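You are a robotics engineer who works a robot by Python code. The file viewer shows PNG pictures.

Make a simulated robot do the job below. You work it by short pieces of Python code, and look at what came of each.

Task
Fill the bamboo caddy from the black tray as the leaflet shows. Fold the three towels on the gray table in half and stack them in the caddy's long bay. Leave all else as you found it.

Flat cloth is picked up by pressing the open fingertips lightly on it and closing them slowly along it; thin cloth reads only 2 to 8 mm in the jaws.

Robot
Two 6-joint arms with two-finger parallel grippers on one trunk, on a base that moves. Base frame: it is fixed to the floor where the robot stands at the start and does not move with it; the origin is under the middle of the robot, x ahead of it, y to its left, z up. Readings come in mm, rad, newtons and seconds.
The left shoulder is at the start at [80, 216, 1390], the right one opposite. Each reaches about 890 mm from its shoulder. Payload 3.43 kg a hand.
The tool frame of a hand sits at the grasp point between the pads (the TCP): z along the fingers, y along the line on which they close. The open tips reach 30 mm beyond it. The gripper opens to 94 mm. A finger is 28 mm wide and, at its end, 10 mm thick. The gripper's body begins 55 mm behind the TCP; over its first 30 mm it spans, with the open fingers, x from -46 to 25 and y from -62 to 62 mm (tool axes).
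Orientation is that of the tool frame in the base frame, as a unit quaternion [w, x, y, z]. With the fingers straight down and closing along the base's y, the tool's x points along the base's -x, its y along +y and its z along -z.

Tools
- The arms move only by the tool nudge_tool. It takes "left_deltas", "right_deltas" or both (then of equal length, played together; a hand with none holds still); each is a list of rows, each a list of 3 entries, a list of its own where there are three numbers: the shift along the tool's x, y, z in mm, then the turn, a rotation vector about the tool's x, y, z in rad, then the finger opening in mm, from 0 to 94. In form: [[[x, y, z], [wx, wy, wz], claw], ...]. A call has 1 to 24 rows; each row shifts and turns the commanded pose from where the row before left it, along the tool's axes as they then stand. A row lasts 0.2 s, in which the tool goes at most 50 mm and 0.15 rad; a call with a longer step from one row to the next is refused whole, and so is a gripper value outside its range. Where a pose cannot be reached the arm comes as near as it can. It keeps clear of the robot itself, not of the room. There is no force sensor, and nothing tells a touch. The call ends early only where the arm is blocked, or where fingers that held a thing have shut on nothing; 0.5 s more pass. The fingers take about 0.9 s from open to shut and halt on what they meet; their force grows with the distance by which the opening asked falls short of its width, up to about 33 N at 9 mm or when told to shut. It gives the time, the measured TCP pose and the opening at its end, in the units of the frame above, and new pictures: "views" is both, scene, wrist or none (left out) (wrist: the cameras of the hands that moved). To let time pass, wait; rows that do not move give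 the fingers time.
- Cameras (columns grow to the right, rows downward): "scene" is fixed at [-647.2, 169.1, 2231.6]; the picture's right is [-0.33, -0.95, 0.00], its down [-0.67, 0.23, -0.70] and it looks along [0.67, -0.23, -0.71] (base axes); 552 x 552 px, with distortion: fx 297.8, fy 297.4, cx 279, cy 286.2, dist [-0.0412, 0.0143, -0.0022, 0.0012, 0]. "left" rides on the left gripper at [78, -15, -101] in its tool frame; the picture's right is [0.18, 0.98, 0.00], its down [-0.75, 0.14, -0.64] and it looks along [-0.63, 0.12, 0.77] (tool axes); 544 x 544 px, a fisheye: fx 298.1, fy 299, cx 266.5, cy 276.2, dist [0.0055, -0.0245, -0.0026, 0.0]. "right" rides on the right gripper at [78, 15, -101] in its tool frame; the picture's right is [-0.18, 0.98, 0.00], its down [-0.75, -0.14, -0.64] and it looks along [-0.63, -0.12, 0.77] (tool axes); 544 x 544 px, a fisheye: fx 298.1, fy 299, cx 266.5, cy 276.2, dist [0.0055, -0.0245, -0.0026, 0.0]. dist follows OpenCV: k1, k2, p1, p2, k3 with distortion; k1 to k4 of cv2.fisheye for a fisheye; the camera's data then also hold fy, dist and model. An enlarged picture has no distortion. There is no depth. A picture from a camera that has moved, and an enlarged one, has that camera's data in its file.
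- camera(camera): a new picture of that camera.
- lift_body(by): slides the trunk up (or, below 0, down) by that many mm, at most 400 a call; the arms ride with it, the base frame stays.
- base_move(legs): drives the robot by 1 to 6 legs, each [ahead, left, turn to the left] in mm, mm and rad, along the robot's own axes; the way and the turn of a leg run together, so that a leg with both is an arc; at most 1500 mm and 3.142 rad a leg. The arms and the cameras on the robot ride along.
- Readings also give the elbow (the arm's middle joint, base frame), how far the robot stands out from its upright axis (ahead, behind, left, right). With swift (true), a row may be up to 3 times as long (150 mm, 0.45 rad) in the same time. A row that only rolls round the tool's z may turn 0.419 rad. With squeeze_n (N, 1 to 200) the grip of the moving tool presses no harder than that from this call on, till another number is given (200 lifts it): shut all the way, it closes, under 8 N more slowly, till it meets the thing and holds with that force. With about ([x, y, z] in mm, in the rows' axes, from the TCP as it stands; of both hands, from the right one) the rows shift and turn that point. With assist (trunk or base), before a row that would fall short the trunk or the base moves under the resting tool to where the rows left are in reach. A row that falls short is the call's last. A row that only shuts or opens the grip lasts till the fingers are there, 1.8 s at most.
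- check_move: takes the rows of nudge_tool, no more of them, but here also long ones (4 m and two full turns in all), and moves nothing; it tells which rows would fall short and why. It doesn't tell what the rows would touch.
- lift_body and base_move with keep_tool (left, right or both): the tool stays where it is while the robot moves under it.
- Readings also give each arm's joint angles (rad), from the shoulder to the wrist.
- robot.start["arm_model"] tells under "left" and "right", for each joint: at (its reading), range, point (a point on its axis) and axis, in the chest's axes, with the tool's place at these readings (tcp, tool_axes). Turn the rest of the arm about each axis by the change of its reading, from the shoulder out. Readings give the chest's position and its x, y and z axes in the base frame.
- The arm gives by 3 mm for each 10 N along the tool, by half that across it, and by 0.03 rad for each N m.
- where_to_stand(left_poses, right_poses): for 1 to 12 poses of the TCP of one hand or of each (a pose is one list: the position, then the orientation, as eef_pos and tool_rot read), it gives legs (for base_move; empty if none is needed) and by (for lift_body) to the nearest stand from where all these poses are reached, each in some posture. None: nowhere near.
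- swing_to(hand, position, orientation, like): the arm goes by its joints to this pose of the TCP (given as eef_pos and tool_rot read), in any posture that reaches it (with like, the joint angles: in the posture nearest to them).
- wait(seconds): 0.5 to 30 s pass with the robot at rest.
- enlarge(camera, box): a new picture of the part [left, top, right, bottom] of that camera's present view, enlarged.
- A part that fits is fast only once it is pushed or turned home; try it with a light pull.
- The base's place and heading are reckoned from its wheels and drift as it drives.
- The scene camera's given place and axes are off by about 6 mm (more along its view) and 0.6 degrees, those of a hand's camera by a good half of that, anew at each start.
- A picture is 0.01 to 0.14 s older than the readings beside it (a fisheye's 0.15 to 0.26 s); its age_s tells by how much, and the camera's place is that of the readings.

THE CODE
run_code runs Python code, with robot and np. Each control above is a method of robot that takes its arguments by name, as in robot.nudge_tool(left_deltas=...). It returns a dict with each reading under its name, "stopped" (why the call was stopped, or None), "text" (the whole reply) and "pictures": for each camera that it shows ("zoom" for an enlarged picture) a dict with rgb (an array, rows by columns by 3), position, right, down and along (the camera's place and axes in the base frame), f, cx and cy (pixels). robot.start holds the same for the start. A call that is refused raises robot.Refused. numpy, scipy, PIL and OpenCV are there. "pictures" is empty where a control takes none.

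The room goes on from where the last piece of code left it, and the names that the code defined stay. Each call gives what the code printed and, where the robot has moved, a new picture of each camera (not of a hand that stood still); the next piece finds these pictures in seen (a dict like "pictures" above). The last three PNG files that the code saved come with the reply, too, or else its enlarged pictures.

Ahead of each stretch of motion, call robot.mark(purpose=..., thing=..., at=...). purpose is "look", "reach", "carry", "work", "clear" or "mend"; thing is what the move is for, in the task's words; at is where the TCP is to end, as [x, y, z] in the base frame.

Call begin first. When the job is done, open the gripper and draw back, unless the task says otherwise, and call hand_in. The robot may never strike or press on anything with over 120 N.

Request:
begin()

```text
The code runs in /workdir/runs/start0.
time_s: 0.0
left_eef_pos: [538.0, 343.8, 966.4]
left_tool_rot: [0.001, 0.001, 1.0, -0.001]
left_opening: 94.0
left_joint angles: [0.274, 0.391, 0.0, 1.623, 0.002, -2.012, -0.276]
left_elbow: [246.0, 262.0, 1069.0]
right_eef_pos: [547.3, -125.1, 962.4]
right_tool_rot: [0.0, 0.0, 1.0, 0.0]
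right_opening: 94.0
right_joint angles: [-0.192, 0.389, 0.0, 1.613, 0.0, -2.002, 0.192]
right_elbow: [249.0, -183.0, 1069.0]
trunk travel left (down, up): [-721.0, 119.0]
robot x, y, heading: [0.0, 1.6, -0.002]
stands out: [590.0, 330.0, 410.0, 300.0]
chest position: [0.4, 0.1, 1389.8]
chest axes: [[1.0, 0.0, -0.0003], [0.0, 1.0, 0.0], [0.0003, 0.0, 1.0]]
at 0 s; pictures: scene, right, left
```

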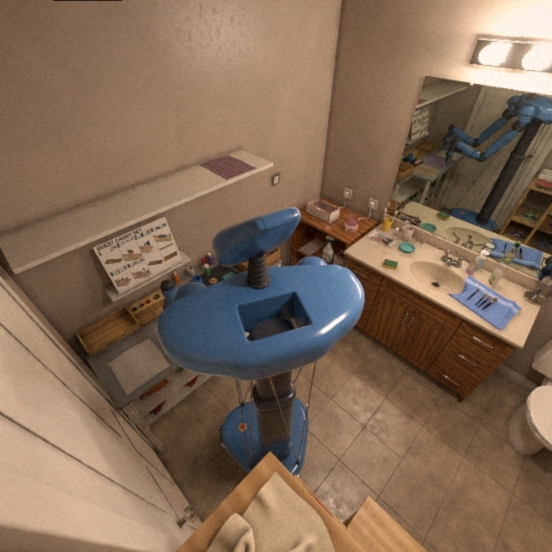

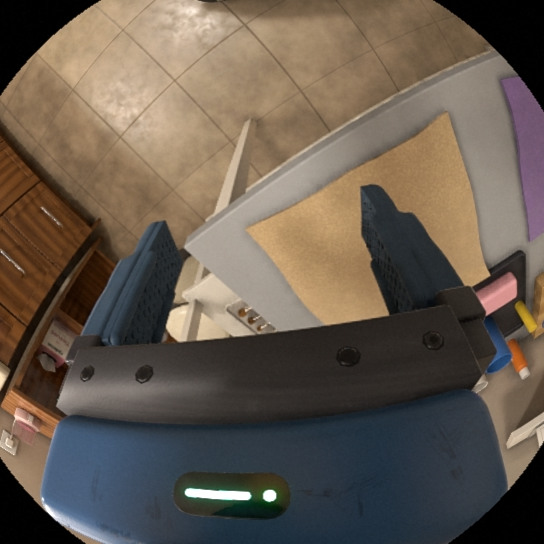

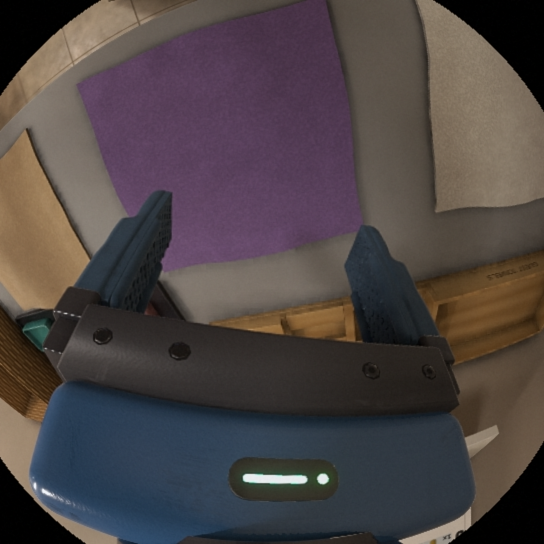

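```python
print(robot.start.keys())
for k,v in robot.start.items():
    if k not in('pictures','text'): print(k,v)
for k,p in robot.start['pictures'].items():
    print(k,{a:b for a,b in p.items() if a!='rgb'})
r=robot.enlarge(camera='scene',box=[88,210,188,310])
r=robot.enlarge(camera='scene',box=[70,270,230,430])
r=robot.enlarge(camera='scene',box=[150,220,250,320])
```

```text
dict_keys(['stopped', 'text', 'time_s', 'left_eef_pos', 'left_tool_rot', 'left_opening', 'left_joint angles', 'left_elbow', 'right_eef_pos', 'right_tool_rot', 'right_opening', 'right_joint angles', 'right_elbow', 'trunk travel left (down, up)', 'robot x, y, heading', 'stands out', 'chest position', 'chest axes', 'pictures', 'arm_model'])
stopped None
time_s 0.0
left_eef_pos [538.0, 343.8, 966.4]
left_tool_rot [0.001, 0.001, 1.0, -0.001]
left_opening 94.0
left_joint angles [0.274, 0.391, 0.0, 1.623, 0.002, -2.012, -0.276]
left_elbow [246.0, 262.0, 1069.0]
right_eef_pos [547.3, -125.1, 962.4]
right_tool_rot [0.0, 0.0, 1.0, 0.0]
right_opening 94.0
right_joint angles [-0.192, 0.389, 0.0, 1.613, 0.0, -2.002, 0.192]
right_elbow [249.0, -183.0, 1069.0]
trunk travel left (down, up) [-721.0, 119.0]
robot x, y, heading [0.0, 1.6, -0.002]
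stands out [590.0, 330.0, 410.0, 300.0]
chest position [0.4, 0.1, 1389.8]
chest axes [[1.0, 0.0, -0.0003], [0.0, 1.0, 0.0], [0.0003, 0.0, 1.0]]
arm_model {'left': {'at': [0.27367, 0.39078, 0.0, 1.62351, 0.00192, -2.01271, -0.27506], 'range': [[-1.8675, 1.8675], [-1.15192, 2.16421], [0.0, 0.0], [0.03491, 2.56563], [-2.86234, 2.86234], [-2.00713, 2.00713], [-3.00197, 3.00197]], 'point': [[79.6, 215.6, 102.1], [79.6, 215.6, 0.2], [119.5, 226.8, -100.3], [245.6, 262.1, -320.7], [349.2, 291.2, -310.5], [537.0, 344.0, -217.8], [537.2, 343.9, -287.8]], 'axis': [[-0.0003, 0.0, 1.0], [0.2703, -0.9628, 0.0], [0.0, 0.0, 0.0], [0.2703, -0.9628, 0.0], [-0.8695, -0.2441, -0.4294], [0.2695, -0.963, 0.0017], [-0.0023, 0.0011, 1.0]], 'slides': [False, False, False, False, False, False, False], 'tcp': [537.5, 343.7, -422.8], 'tool_axes': [[-1.0, 0.0021, -0.0023], [0.0021, 1.0, -0.0011], [0.0023, -0.0011, -1.0]]}, 'right': {'at': [-0.19181, 0.38921, 0.0, 1.61268, -0.0007, -2.00189, 0.19164], 'range': [[-1.8675, 1.8675], [-1.15192, 2.16421], [0.0, 0.0], [0.03491, 2.56563], [-2.86234, 2.86234], [-2.00713, 2.00713], [-3.00197, 3.00197]], 'point': [[79.6, -215.7, 102.1], [79.6, -215.7, 0.2], [120.2, -207.8, -100.4], [248.3, -182.9, -321.0], [354.1, -162.4, -312.2], [546.7, -125.0, -221.9], [546.7, -125.1, -291.9]], 'axis': [[0.0003, 0.0, -1.0], [0.1906, -0.9817, 0.0], [0.0, 0.0, 0.0], [0.1906, -0.9817, 0.0], [0.8918, 0.1731, 0.418], [0.1903, -0.9817, 0.0007], [0.0002, -0.0007, -1.0]], 'slides': [False, False, False, False, False, False, False], 'tcp': [546.8, -125.2, -426.9], 'tool_axes': [[-1.0, 0.0003, -0.0002], [0.0003, 1.0, -0.0007], [0.0002, -0.0007, -1.0]]}}
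scene {'position': array([-647.2,  169.1, 2231.6]), 'right': array([-0.3266, -0.9452,  0.    ]), 'down': array([-0.6705,  0.2317, -0.7048]), 'along': array([ 0.6662, -0.2302, -0.7094]), 'f': 297.8, 'cx': 279.0, 'cy': 286.2, 'fy': 297.4, 'dist': array([-0.0412,  0.0143, -0.0022,  0.0012,  0.    ]), 'model': 'radial', 'age_s': 0.063}
right {'position': array([ 468.8, -111.4, 1063.1]), 'right': array([ 1.837e-01,  9.830e-01, -6.000e-04]), 'down': array([ 0.7534, -0.1404,  0.6425]), 'along': array([ 0.6314, -0.1185, -0.7663]), 'f': 298.1, 'cx': 266.5, 'cy': 276.2, 'fy': 299.0, 'dist': array([ 0.0055, -0.0245, -0.0026,  0.    ]), 'model': 'fisheye', 'age_s': 0.23}
left {'position': array([ 460.3,  328.7, 1067.1]), 'right': array([-0.1829,  0.9831, -0.0016]), 'down': array([0.7521, 0.1409, 0.6439]), 'along': array([ 0.6332,  0.1165, -0.7651]), 'f': 298.1, 'cx': 266.5, 'cy': 276.2, 'fy': 299.0, 'dist': array([ 0.0055, -0.0245, -0.0026,  0.    ]), 'model': 'fisheye', 'age_s': 0.201}
at 0 s; pictures: 002_zoom.png, 003_zoom.png, 004_zoom.png
```

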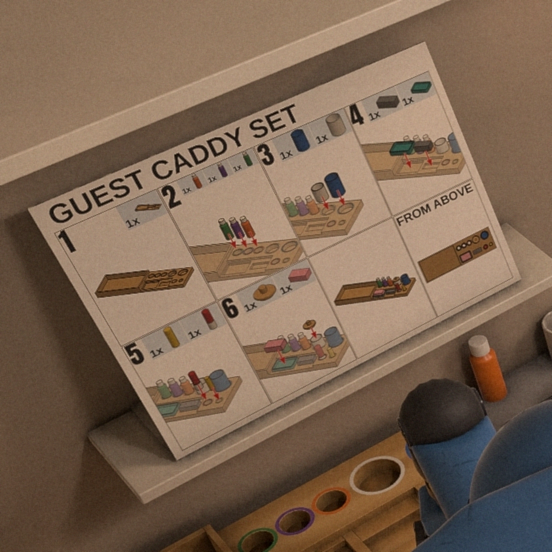

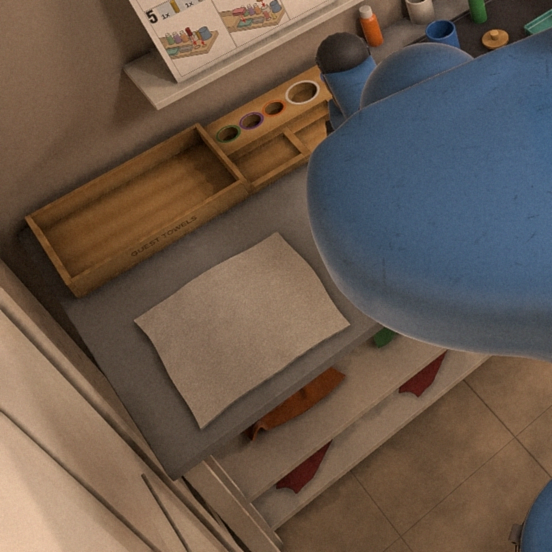

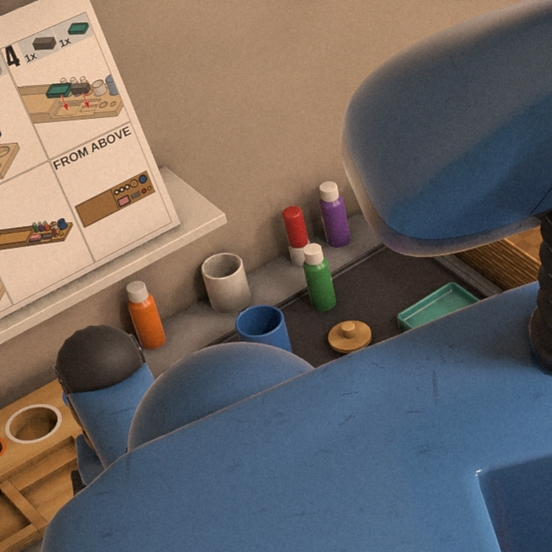

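```python
import cv2
from PIL import Image
def save(name,a): Image.fromarray(np.ascontiguousarray(a).astype(np.uint8)).save(name)
ims=[]
for i in range(6):
    r=robot.enlarge(camera='scene',box=[90,208,184,302])
    ims.append(r['pictures']['zoom']['rgb'].astype(float))
z=r['pictures']['zoom']
print({a:b for a,b in z.items() if a!='rgb'}, z['rgb'].shape)
m=np.mean(ims,0)
print(np.abs(ims[0]-ims[1]).mean())
save('z1.png',cv2.resize(m,None,fx=2,fy=2,interpolation=cv2.INTER_CUBIC).clip(0,255))
```

```text
{'position': array([-647.2,  169.1, 2231.6]), 'right': array([-0.3266, -0.9452,  0.    ]), 'down': array([-0.6705,  0.2317, -0.7048]), 'along': array([ 0.6662, -0.2302, -0.7094]), 'f': 1696.3, 'cx': 1096.1, 'cy': 455.2, 'age_s': 0.063} (552, 552, 3)
2.7793957414408736
at 0 s; pictures: z1.png
```

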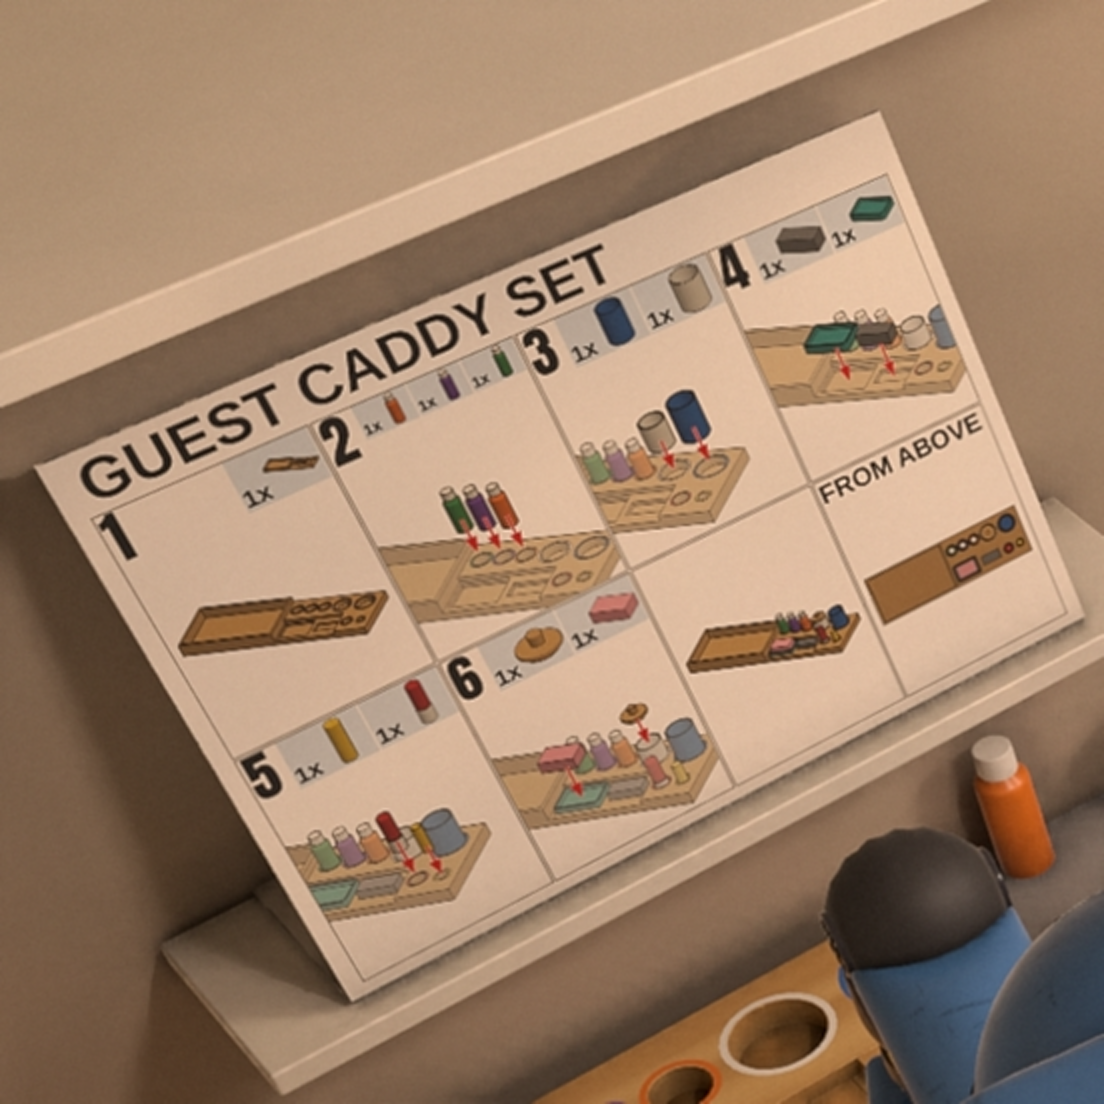

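```python
from scipy.spatial.transform import Rotation as Rot
from scipy.optimize import least_squares
def camR(p): return np.array([p['right'],p['down'],p['along']],float)
def proj(p,X):
    X=np.atleast_2d(np.array(X,float)); c=(X-p['position'])@camR(p).T
    f=p['f'];fy=p.get('fy',f); m=p.get('model')
    if m=='fisheye':
        r=np.hypot(c[:,0],c[:,1]); th=np.arctan2(r,c[:,2]); k=p['dist']
        td=th*(1+k[0]*th**2+k[1]*th**4+k[2]*th**6+k[3]*th**8)
        s=td/np.maximum(r,1e-9); x=c[:,0]*s;y=c[:,1]*s
        bad=th>1.35; x[bad]=1e3
    else:
        x=c[:,0]/c[:,2];y=c[:,1]/c[:,2]
        if m=='radial':
            k1,k2,p1,p2,k3=p['dist']; r2=x*x+y*y; d=1+k1*r2+k2*r2**2+k3*r2**3
            x,y=x*d+2*p1*x*y+p2*(r2+2*x*x), y*d+p1*(r2+2*y*y)+2*p2*x*y
        x=np.where(c[:,2]>0,x,1e3)
    return np.stack([p['cx']+f*x,p['cy']+fy*y],1)
def ray(p,uv):
    uv=np.atleast_2d(np.array(uv,float)); f=p['f'];fy=p.get('fy',f); m=p.get('model')
    x=(uv[:,0]-p['cx'])/f;y=(uv[:,1]-p['cy'])/fy
    if m=='fisheye':
        td=np.hypot(x,y); th=td.copy(); k=p['dist']
        for i in range(30):
            g=th*(1+k[0]*th**2+k[1]*th**4+k[2]*th**6+k[3]*th**8)-td
            dg=1+3*k[0]*th**2+5*k[1]*th**4+7*k[2]*th**6+9*k[3]*th**8
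            th-=g/dg
        s=np.sin(th)/np.maximum(td,1e-9); c=np.stack([x*s,y*s,np.cos(th)],1)
    else:
        if m=='radial':
            k1,k2,p1,p2,k3=p['dist']; x0,y0=x.copy(),y.copy()
            for i in range(30):
                r2=x*x+y*y; d=1+k1*r2+k2*r2**2+k3*r2**3
                x,y=(x0-(2*p1*x*y+p2*(r2+2*x*x)))/d,(y0-(p1*(r2+2*y*y)+2*p2*x*y))/d
        c=np.stack([x,y,np.ones_like(x)],1); c/=np.linalg.norm(c,axis=1)[:,None]
    return c@camR(p)
def onz(p,uv,z):
    d=ray(p,uv); t=(z-p['position'][2])/d[:,2]; return np.round(p['position']+d*t[:,None],1)
def tri(obs):
    A=np.zeros((3,3));b=np.zeros(3);L=[]
    for p,uv in obs:
        d=ray(p,uv)[0];M=np.eye(3)-np.outer(d,d);A+=M;b+=M@p['position'];L.append((M,p['position']))
    X=np.linalg.solve(A,b); return np.round(X,1),[round(float(np.linalg.norm(M@(X-o))),1) for M,o in L]
def ortho(p,z,x0,x1,y0,y1,s=1.0,grid=50,img=None):
    # up = +x, right = -y ; s px per mm
    H=int((x1-x0)*s);W=int((y1-y0)*s)
    xs=x1-np.arange(H)/s; ys=y1-np.arange(W)/s
    X,Y=np.meshgrid(xs,ys,indexing='ij')
    uv=proj(p,np.stack([X.ravel(),Y.ravel(),np.full(X.size,z)],1)).astype(np.float32)
    o=cv2.remap((p['rgb'] if img is None else img).astype(np.uint8),uv[:,0].reshape(H,W),uv[:,1].reshape(H,W),cv2.INTER_CUBIC)
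    o=np.ascontiguousarray(o)
    if grid:
        ov=o.copy()
        for x in range(int(np.ceil(x0/grid)*grid),int(x1)+1,grid):
            r=int(round((x1-x)*s)); cv2.line(ov,(0,r),(W,r),(0,255,255),1)
        for y in range(int(np.ceil(y0/grid)*grid),int(y1)+1,grid):
            c=int(round((y1-y)*s)); cv2.line(ov,(c,0),(c,H),(0,255,255),1)
        o=cv2.addWeighted(ov,0.25,o,0.75,0)
        for x in range(int(np.ceil(x0/grid)*grid),int(x1)+1,grid):
            r=int(round((x1-x)*s)); cv2.putText(o,str(x),(2,r-2),0,0.4,(255,255,0),1)
        for y in range(int(np.ceil(y0/grid)*grid),int(y1)+1,grid):
            c=int(round((y1-y)*s)); cv2.putText(o,str(y),(c+2,12),0,0.4,(255,255,0),1)
    return o
def avgzoom(cam,box,n=4):
    ims=[]
    for i in range(n):
        r=robot.enlarge(camera=cam,box=box); ims.append(r['pictures']['zoom']['rgb'].astype(float))
    z=dict(r['pictures']['zoom']); z['rgb']=np.mean(ims,0).astype(np.uint8); return z
def up(a,k=2,g=1.0):
    a=cv2.resize(a.astype(np.float32),None,fx=k,fy=k,interpolation=cv2.INTER_CUBIC).clip(0,255)
    return 255*(a/255)**g
S0=robot.start['pictures']['scene'];L0=robot.start['pictures']['left'];R0=robot.start['pictures']['right']
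zs1=avgzoom('scene',[70,280,200,410])
save('a.png',up(zs1['rgb'],2,0.8)); save('b.png',up(L0['rgb'],2,0.8)); save('c.png',up(R0['rgb'],2,0.8))
```

```text
at 0 s; pictures: a.png, b.png, c.png
```

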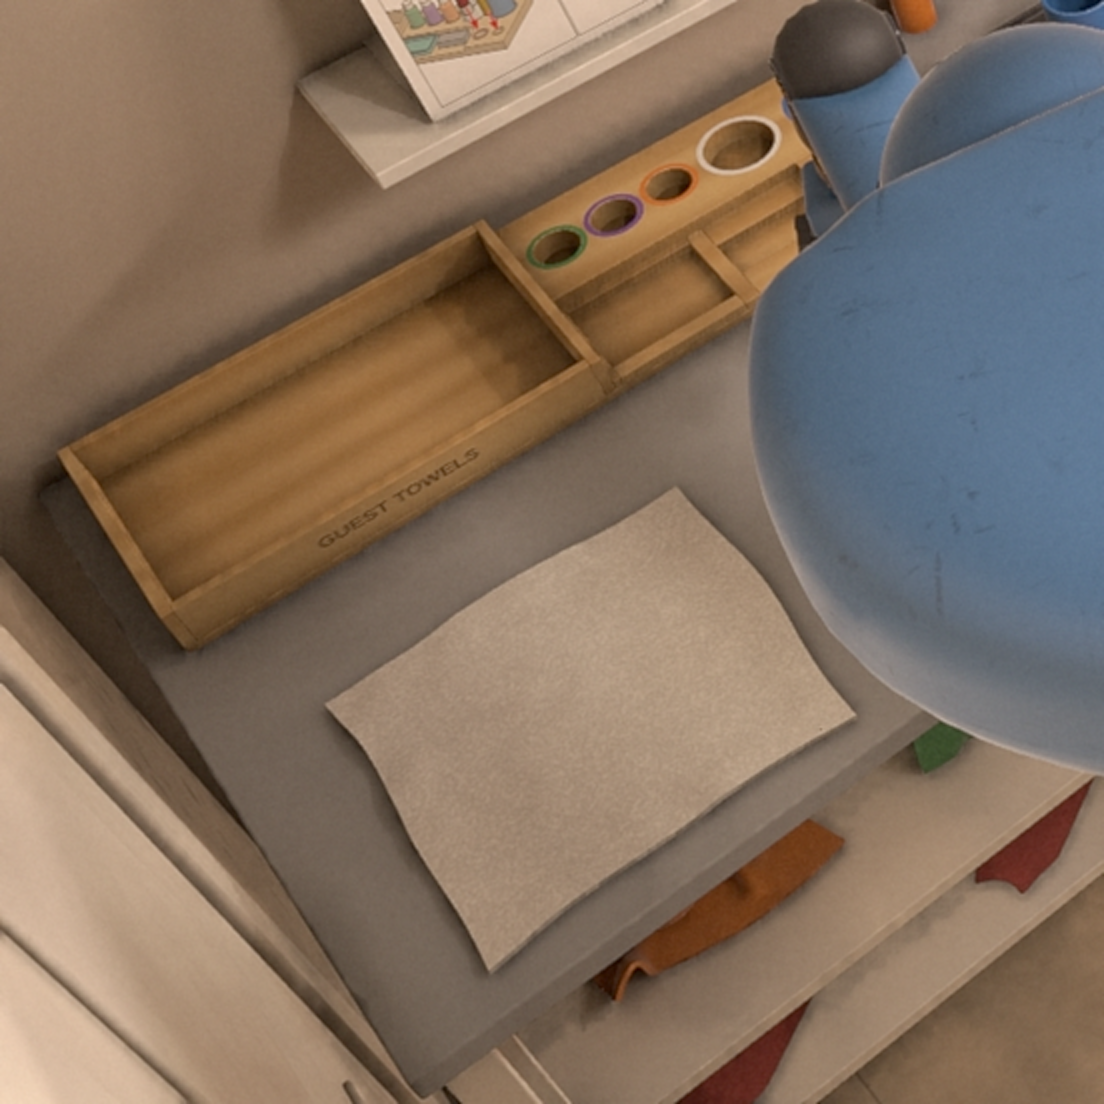

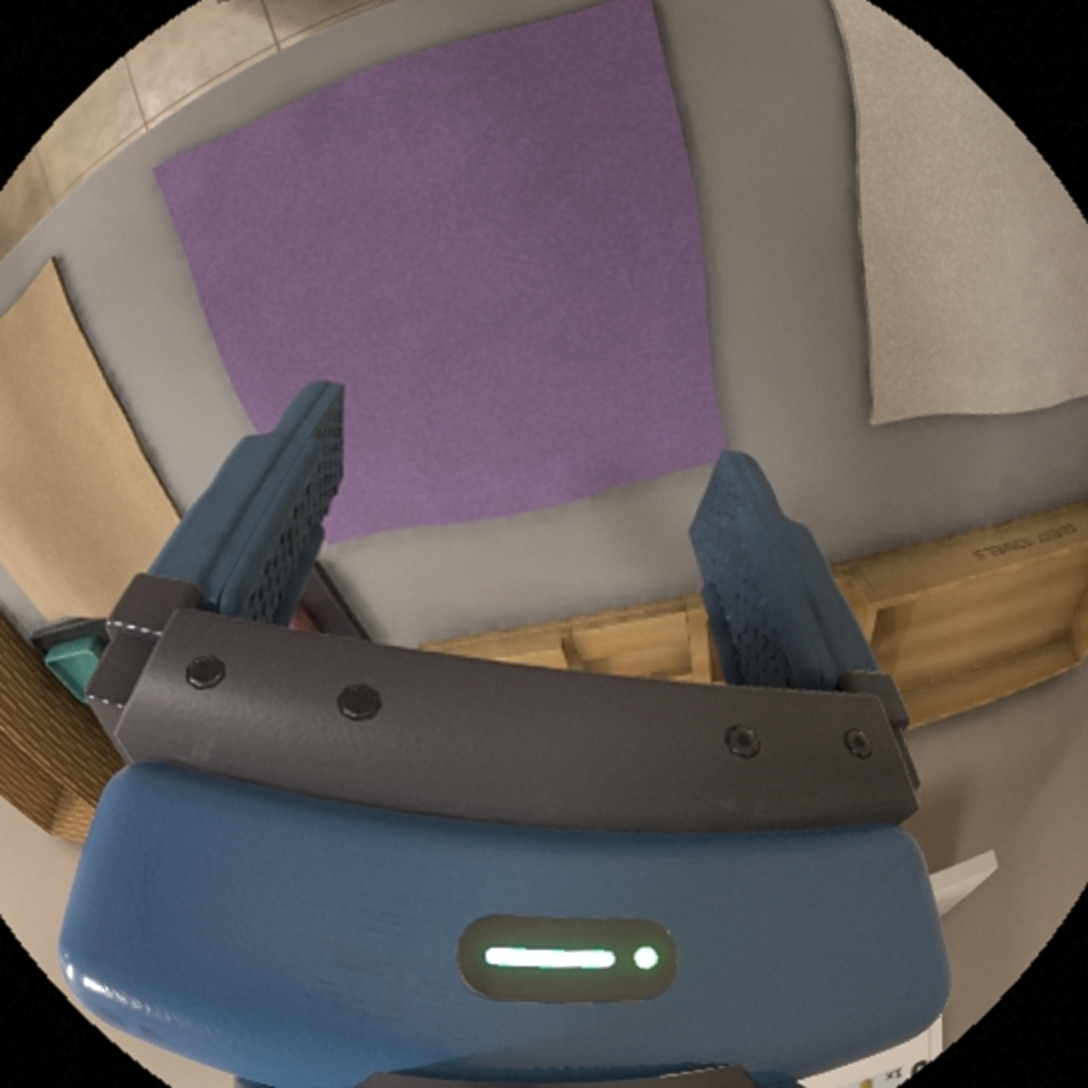

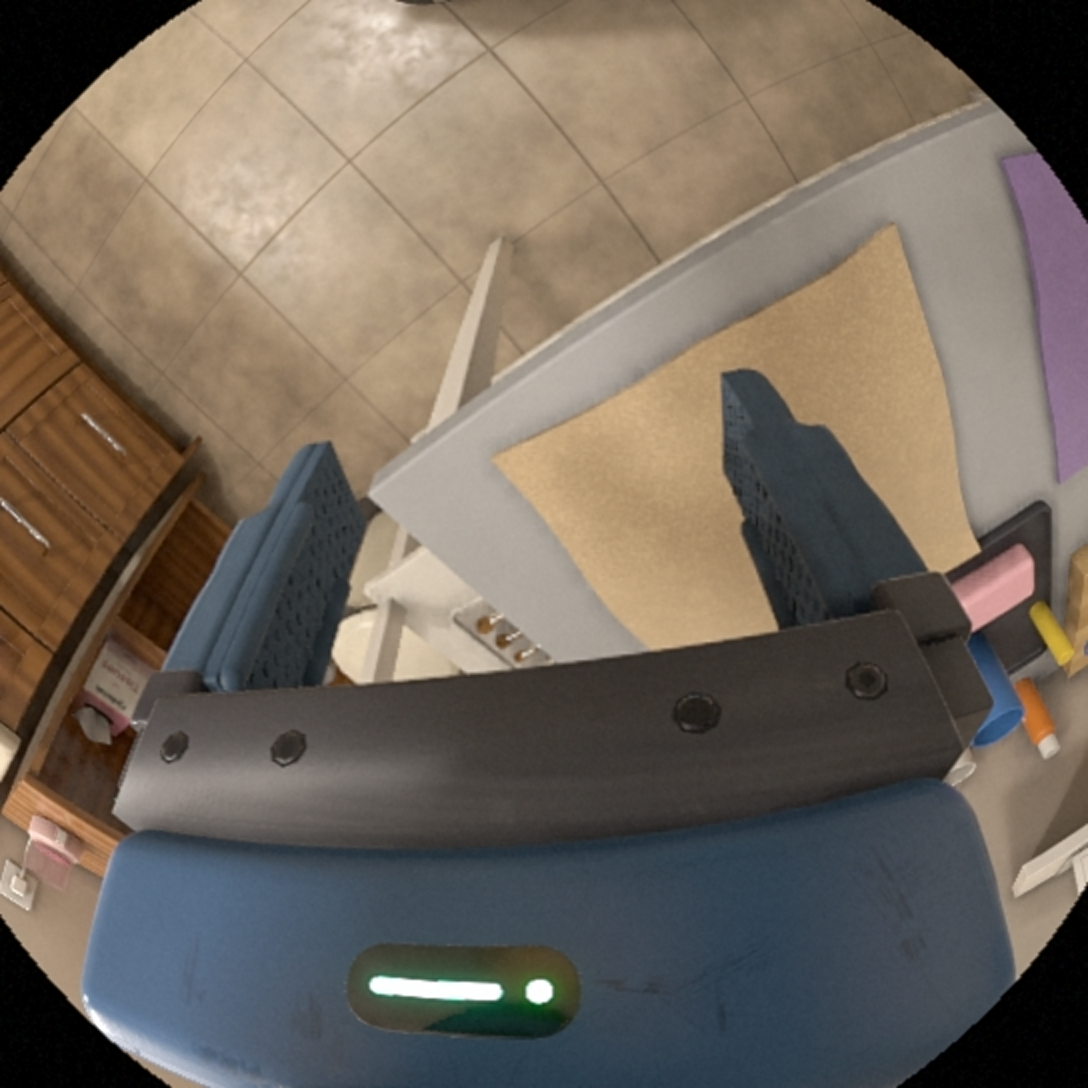

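```python
h=lambda u,v,k=2:((u+0.5)/k-0.5,(v+0.5)/k-0.5)
print(tri([(zs1,h(677,487)),(L0,h(872,424))]))
print(tri([(R0,h(1002,158)),(L0,h(154,170))]))
print(tri([(R0,h(893,224)),(L0,h(53,258))]))
print(tri([(R0,h(1060,483)),(L0,h(328,545))]))
zt=760
save('a.png',ortho(zs1,zt,350,1050,200,1100,1.2))
save('b.png',ortho(L0,zt,350,1050,-200,900,1.0))
save('c.png',ortho(R0,zt,350,1050,-400,500,1.0))
```

```text
(array([571.8, 571.8, 758.4]), [2.4, 2.4])
(array([477.6, 140.6, 788.3]), [4.6, 4.6])
(array([523.4,  60.8, 786.8]), [3.0, 3.0])
(array([701. , 244.5, 792.2]), [2.9, 2.9])
at 0 s; pictures: a.png, b.png, c.png
```

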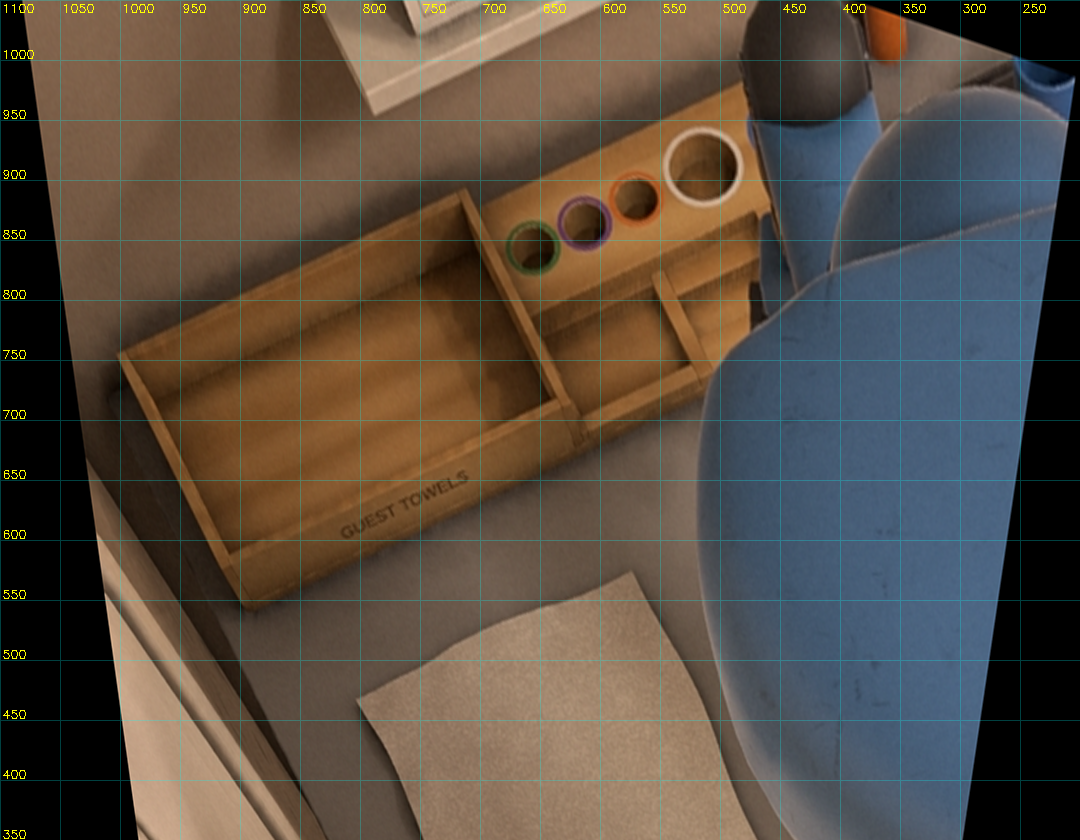

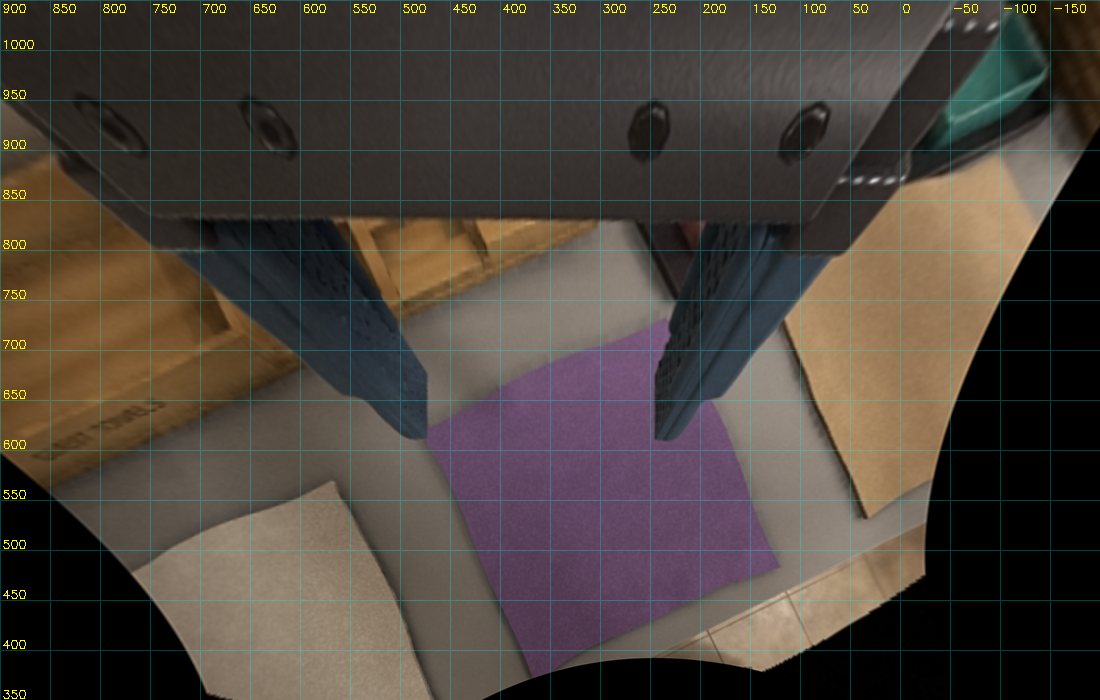

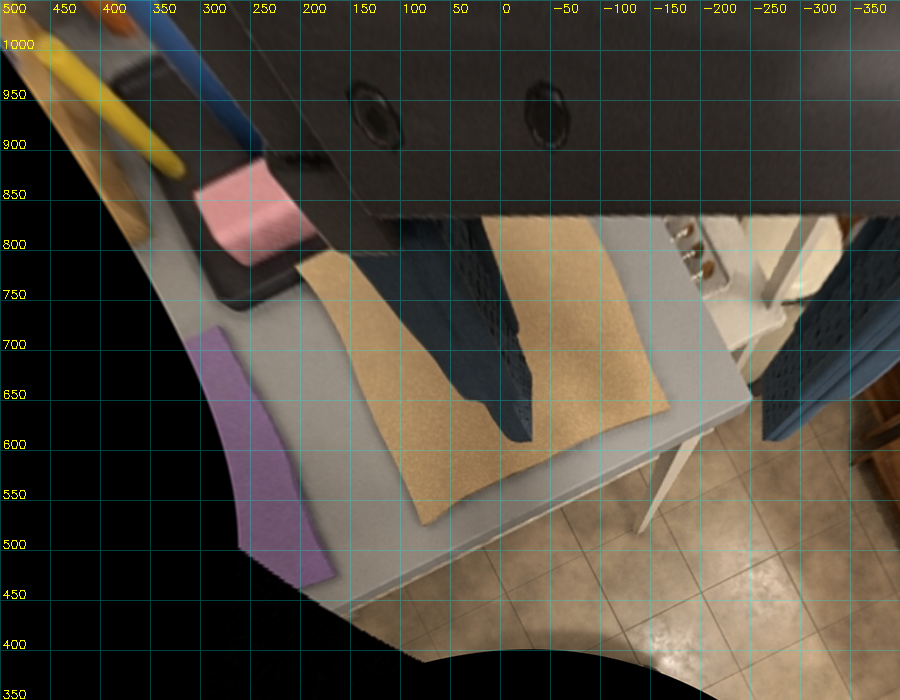

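```python
zs2=avgzoom('scene',[160,222,252,314])
zl=avgzoom('left',[420,400,530,544])
zr=avgzoom('right',[454,230,544,470])
save('a.png',up(zs2['rgb'],2,0.8)); save('b.png',up(zl['rgb'],1.5,0.8)); save('c.png',up(zr['rgb'],2,0.8))
print(zl['rgb'].shape,zr['rgb'].shape)
print({a:b for a,b in zl.items() if a!='rgb'})
```

```text
(544, 544, 3) (544, 544, 3)
{'position': array([ 460.3,  328.7, 1067.1]), 'right': array([-0.1829,  0.9831, -0.0016]), 'down': array([0.7521, 0.1409, 0.6439]), 'along': array([ 0.6332,  0.1165, -0.7651]), 'f': 328.6, 'cx': -160.8, 'cy': -160.8, 'age_s': 0.201}
at 0 s; pictures: a.png, b.png, c.png
```

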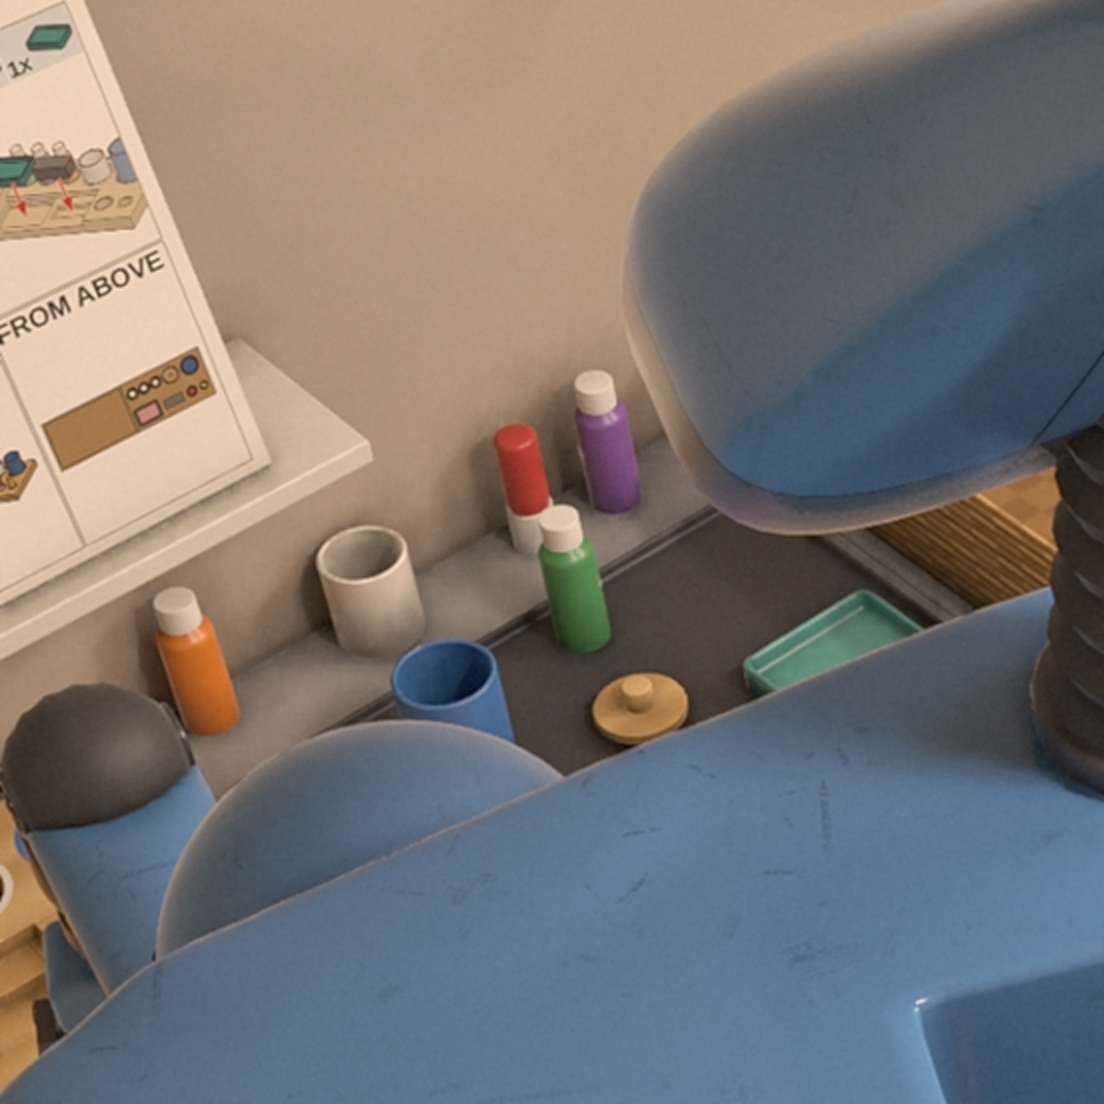

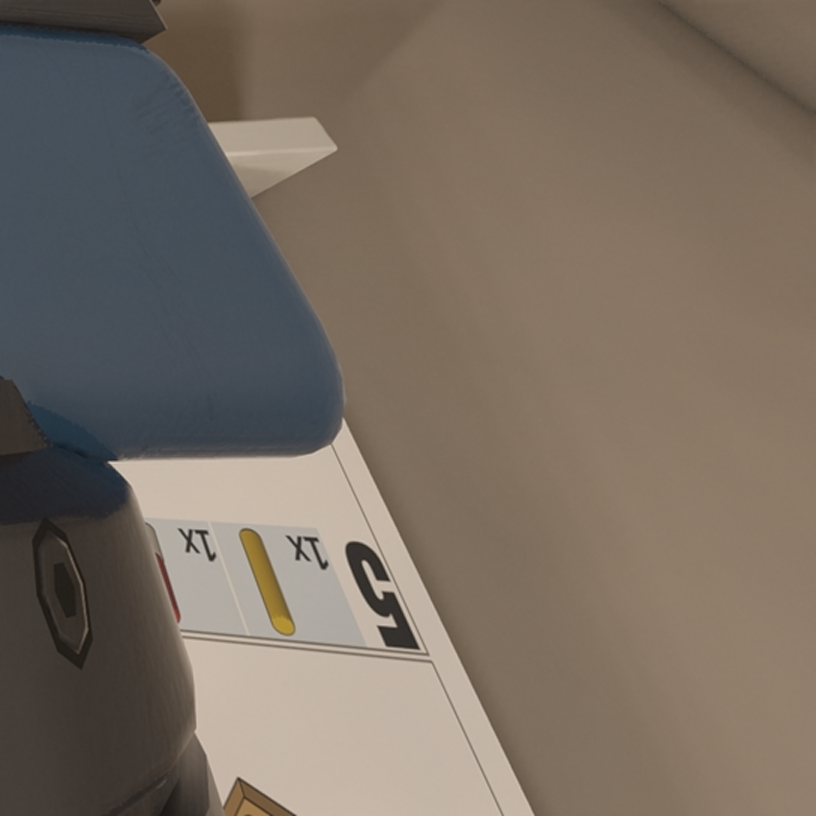

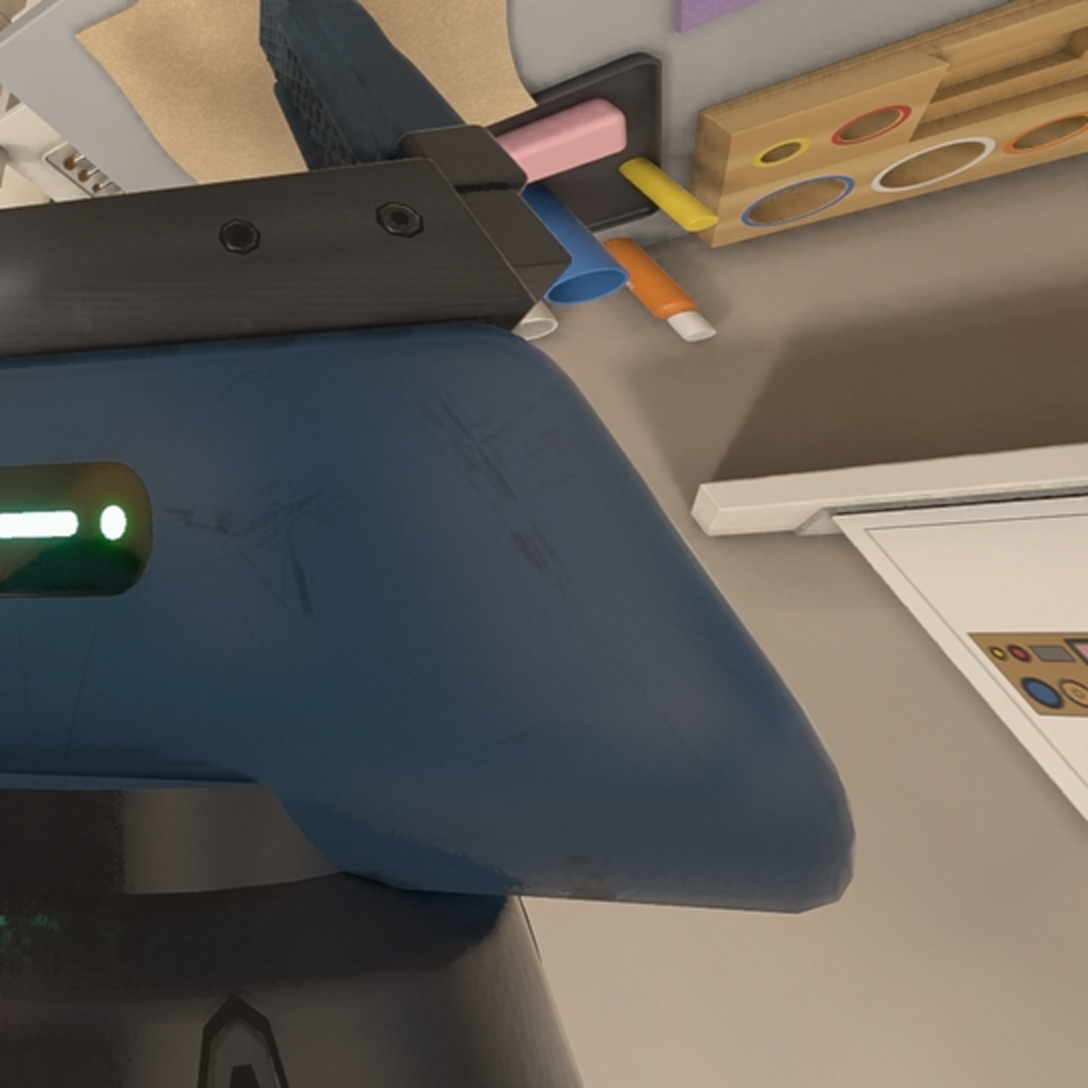

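```python
TH=np.radians(26.0)
def setT(th):
    global TH,Wv,Uv,RT
    TH=th; Wv=np.array([np.cos(th),np.sin(th),0]);Uv=np.array([-np.sin(th),np.cos(th),0]); RT=np.array([Wv,Uv,[0,0,1]])
setT(TH)
T=lambda X:np.round(np.array(X,float)@RT.T,1)   # base->table (w,u,z)
B=lambda X:np.array(X,float)@RT
def show(n,o):
    X,e=tri(o); print(n,X,T(X),e)
show('ledge FR top',[(zs2,h(370,443)),(zr,h(709,536))])
show('ledge FR bot',[(zs2,h(372,459)),(zr,h(692,514))])
show('ledge FL top',[(zs1,h(384,176)),(zl,h(337,148,1.5))])
show('orange cap',[(zs2,h(175,600)),(zr,h(699,334))])
show('blue cup top',[(zs2,h(446,673)),(zr,h(587,286))])
show('white ring',[(zs1,h(739,145)),(zr,h(934,165))])
show('orange ring',[(zs1,h(669,183)),(zr,h(1050,134))])
show('towel',[(zs1,h(677,487)),(L0,h(872,424))])
for n,uv in [('tabFL',(415,1085)),('tabBL',(40,492))]:
    print(n,T(onz(zs1,h(*uv),765)))
print('base etc')
save('a.png',up(avgzoom('scene',[0,0,552,552])['rgb'],2,0.8))
save('b.png',up(avgzoom('scene',[170,380,350,552])['rgb'],2,0.8))
save('c.png',up(avgzoom('scene',[240,170,400,330])['rgb'],2,0.8))
```

```text
ledge FR top [ 945.3  218.  1003.4] [ 945.2 -218.5 1003.4] [15.3, 15.3]
ledge FR bot [947.1 219.1 991.7] [ 947.3 -218.3  991.7] [15.8, 15.8]
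ledge FL top [718.  688.5 996.3] [947.2 304.1 996.3] [6.3, 6.3]
orange cap [1000.5  355.6  867.9] [1055.1 -119.   867.9] [3.7, 3.7]
blue cup top [894.2 217.9 863.3] [ 899.2 -196.1  863.3] [3.8, 3.8]
white ring [864.7 503.5 805. ] [997.9  73.5 805. ] [1.4, 1.4]
orange ring [839.5 557.6 805.3] [999.  133.2 805.3] [1.0, 1.0]
towel [571.8 571.8 758.4] [764.6 263.3 758.4] [2.4, 2.4]
tabFL [[475.  584.7 765. ]]
tabBL [[1083.9  591.6  765. ]]
base etc
at 0 s; pictures: a.png, b.png, c.png
```

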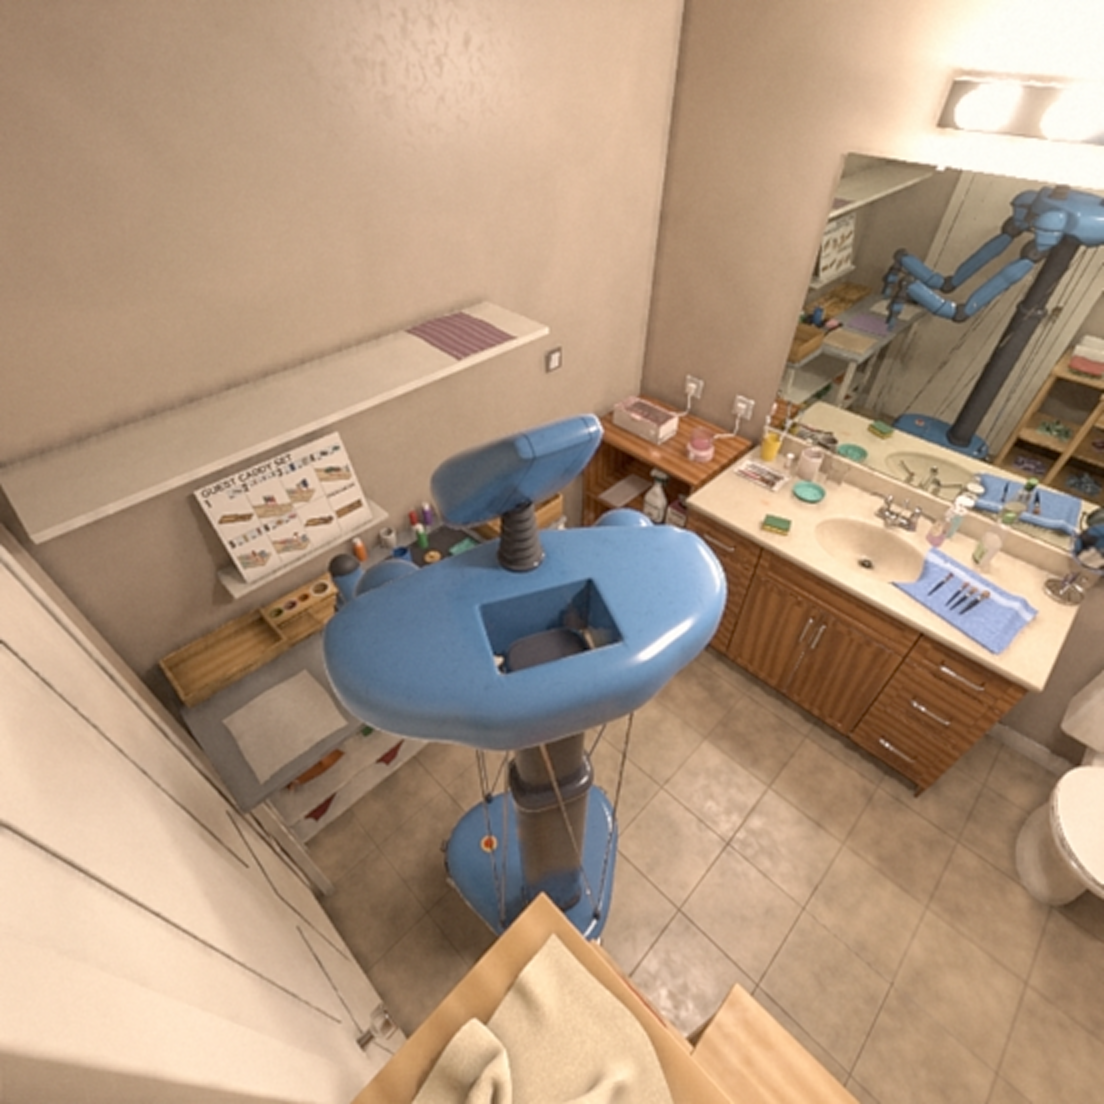

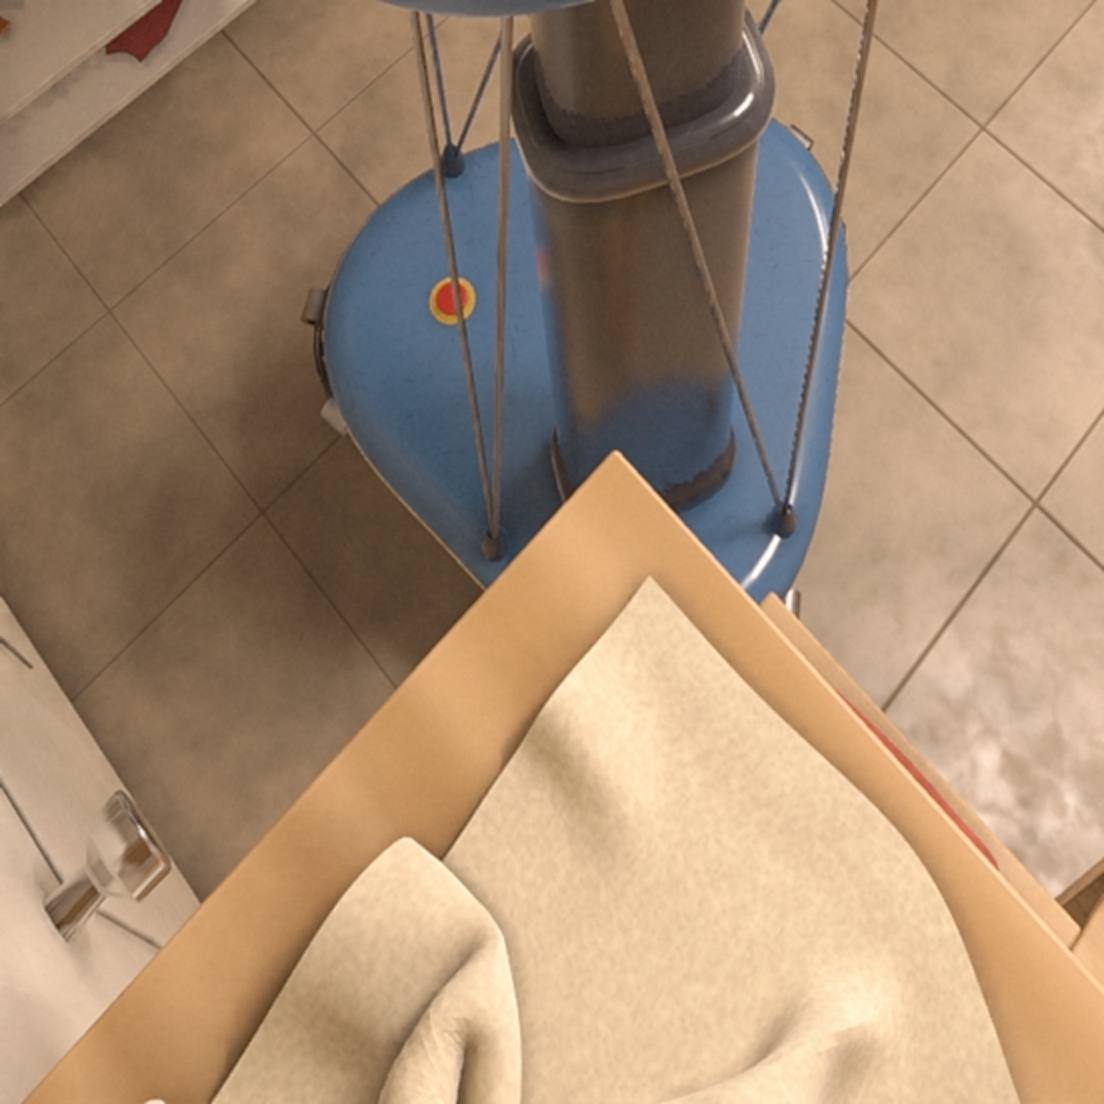

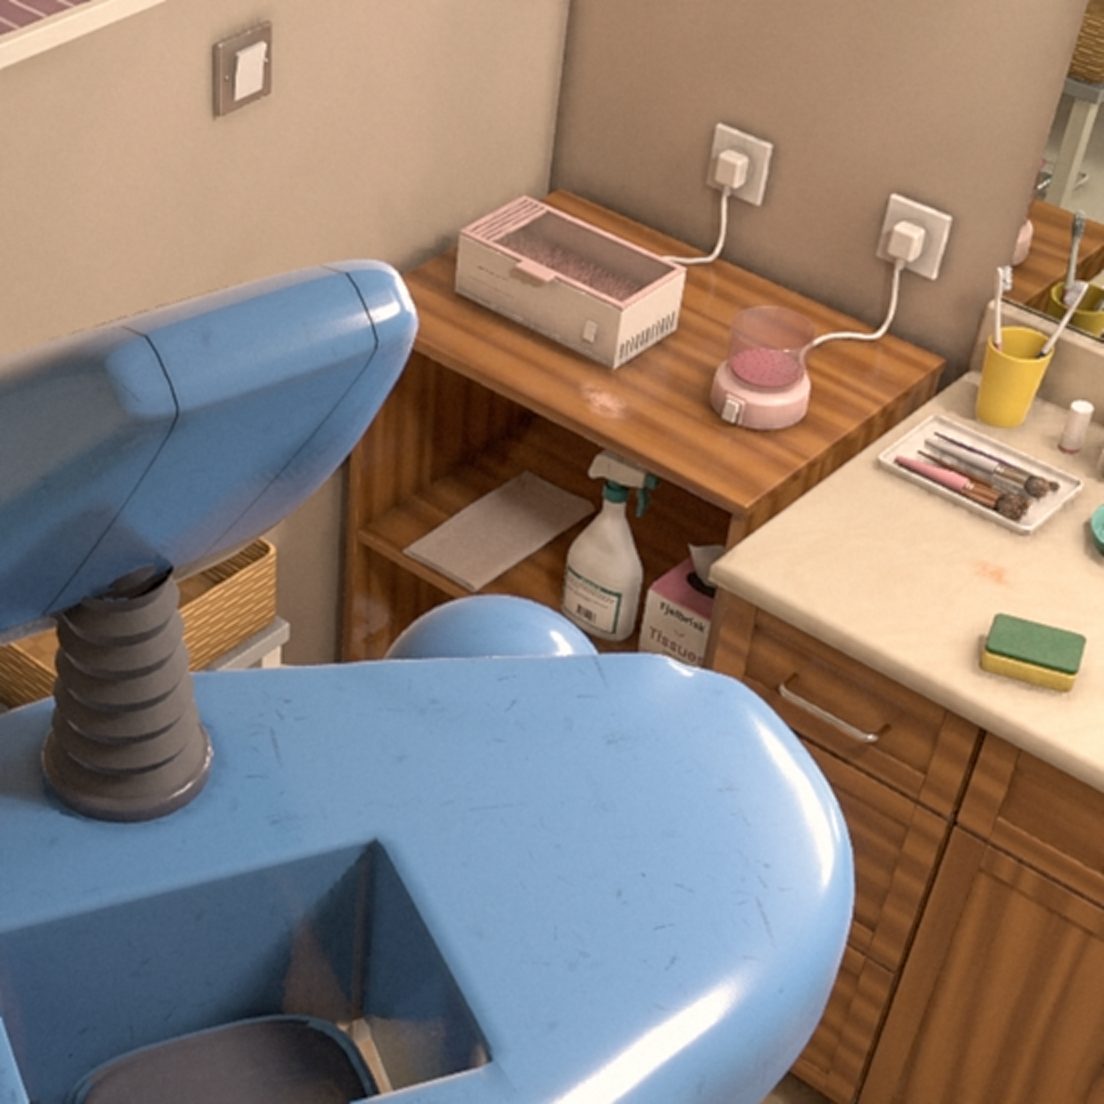

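```python
show('ledge FR top',[(zs2,h(370,443)),(zr,h(692,514))])
show('ledge FR bot',[(zs2,h(372,459)),(zr,h(703,485))])
show('ledge BR top',[(zs2,h(240,339)),(zr,h(709,536))])
zm=avgzoom('scene',[390,95,482,200])
zl2=avgzoom('left',[400,230,544,380])
zr2=avgzoom('right',[480,240,544,400])
save('a.png',up(zm['rgb'],2,0.8)); save('b.png',up(zl2['rgb'],2,0.8)); save('c.png',up(zr2['rgb'],2,0.8))
```

```text
ledge FR top [954.8 220.6 993.1] [ 954.9 -220.3  993.1] [12.1, 12.1]
ledge FR bot [943.7 226.1 984.2] [ 947.3 -210.5  984.2] [5.2, 5.2]
ledge BR top [1055.9  281.6  998.1] [1072.5 -209.8  998.1] [5.6, 5.6]
at 0 s; pictures: a.png, b.png, c.png
```

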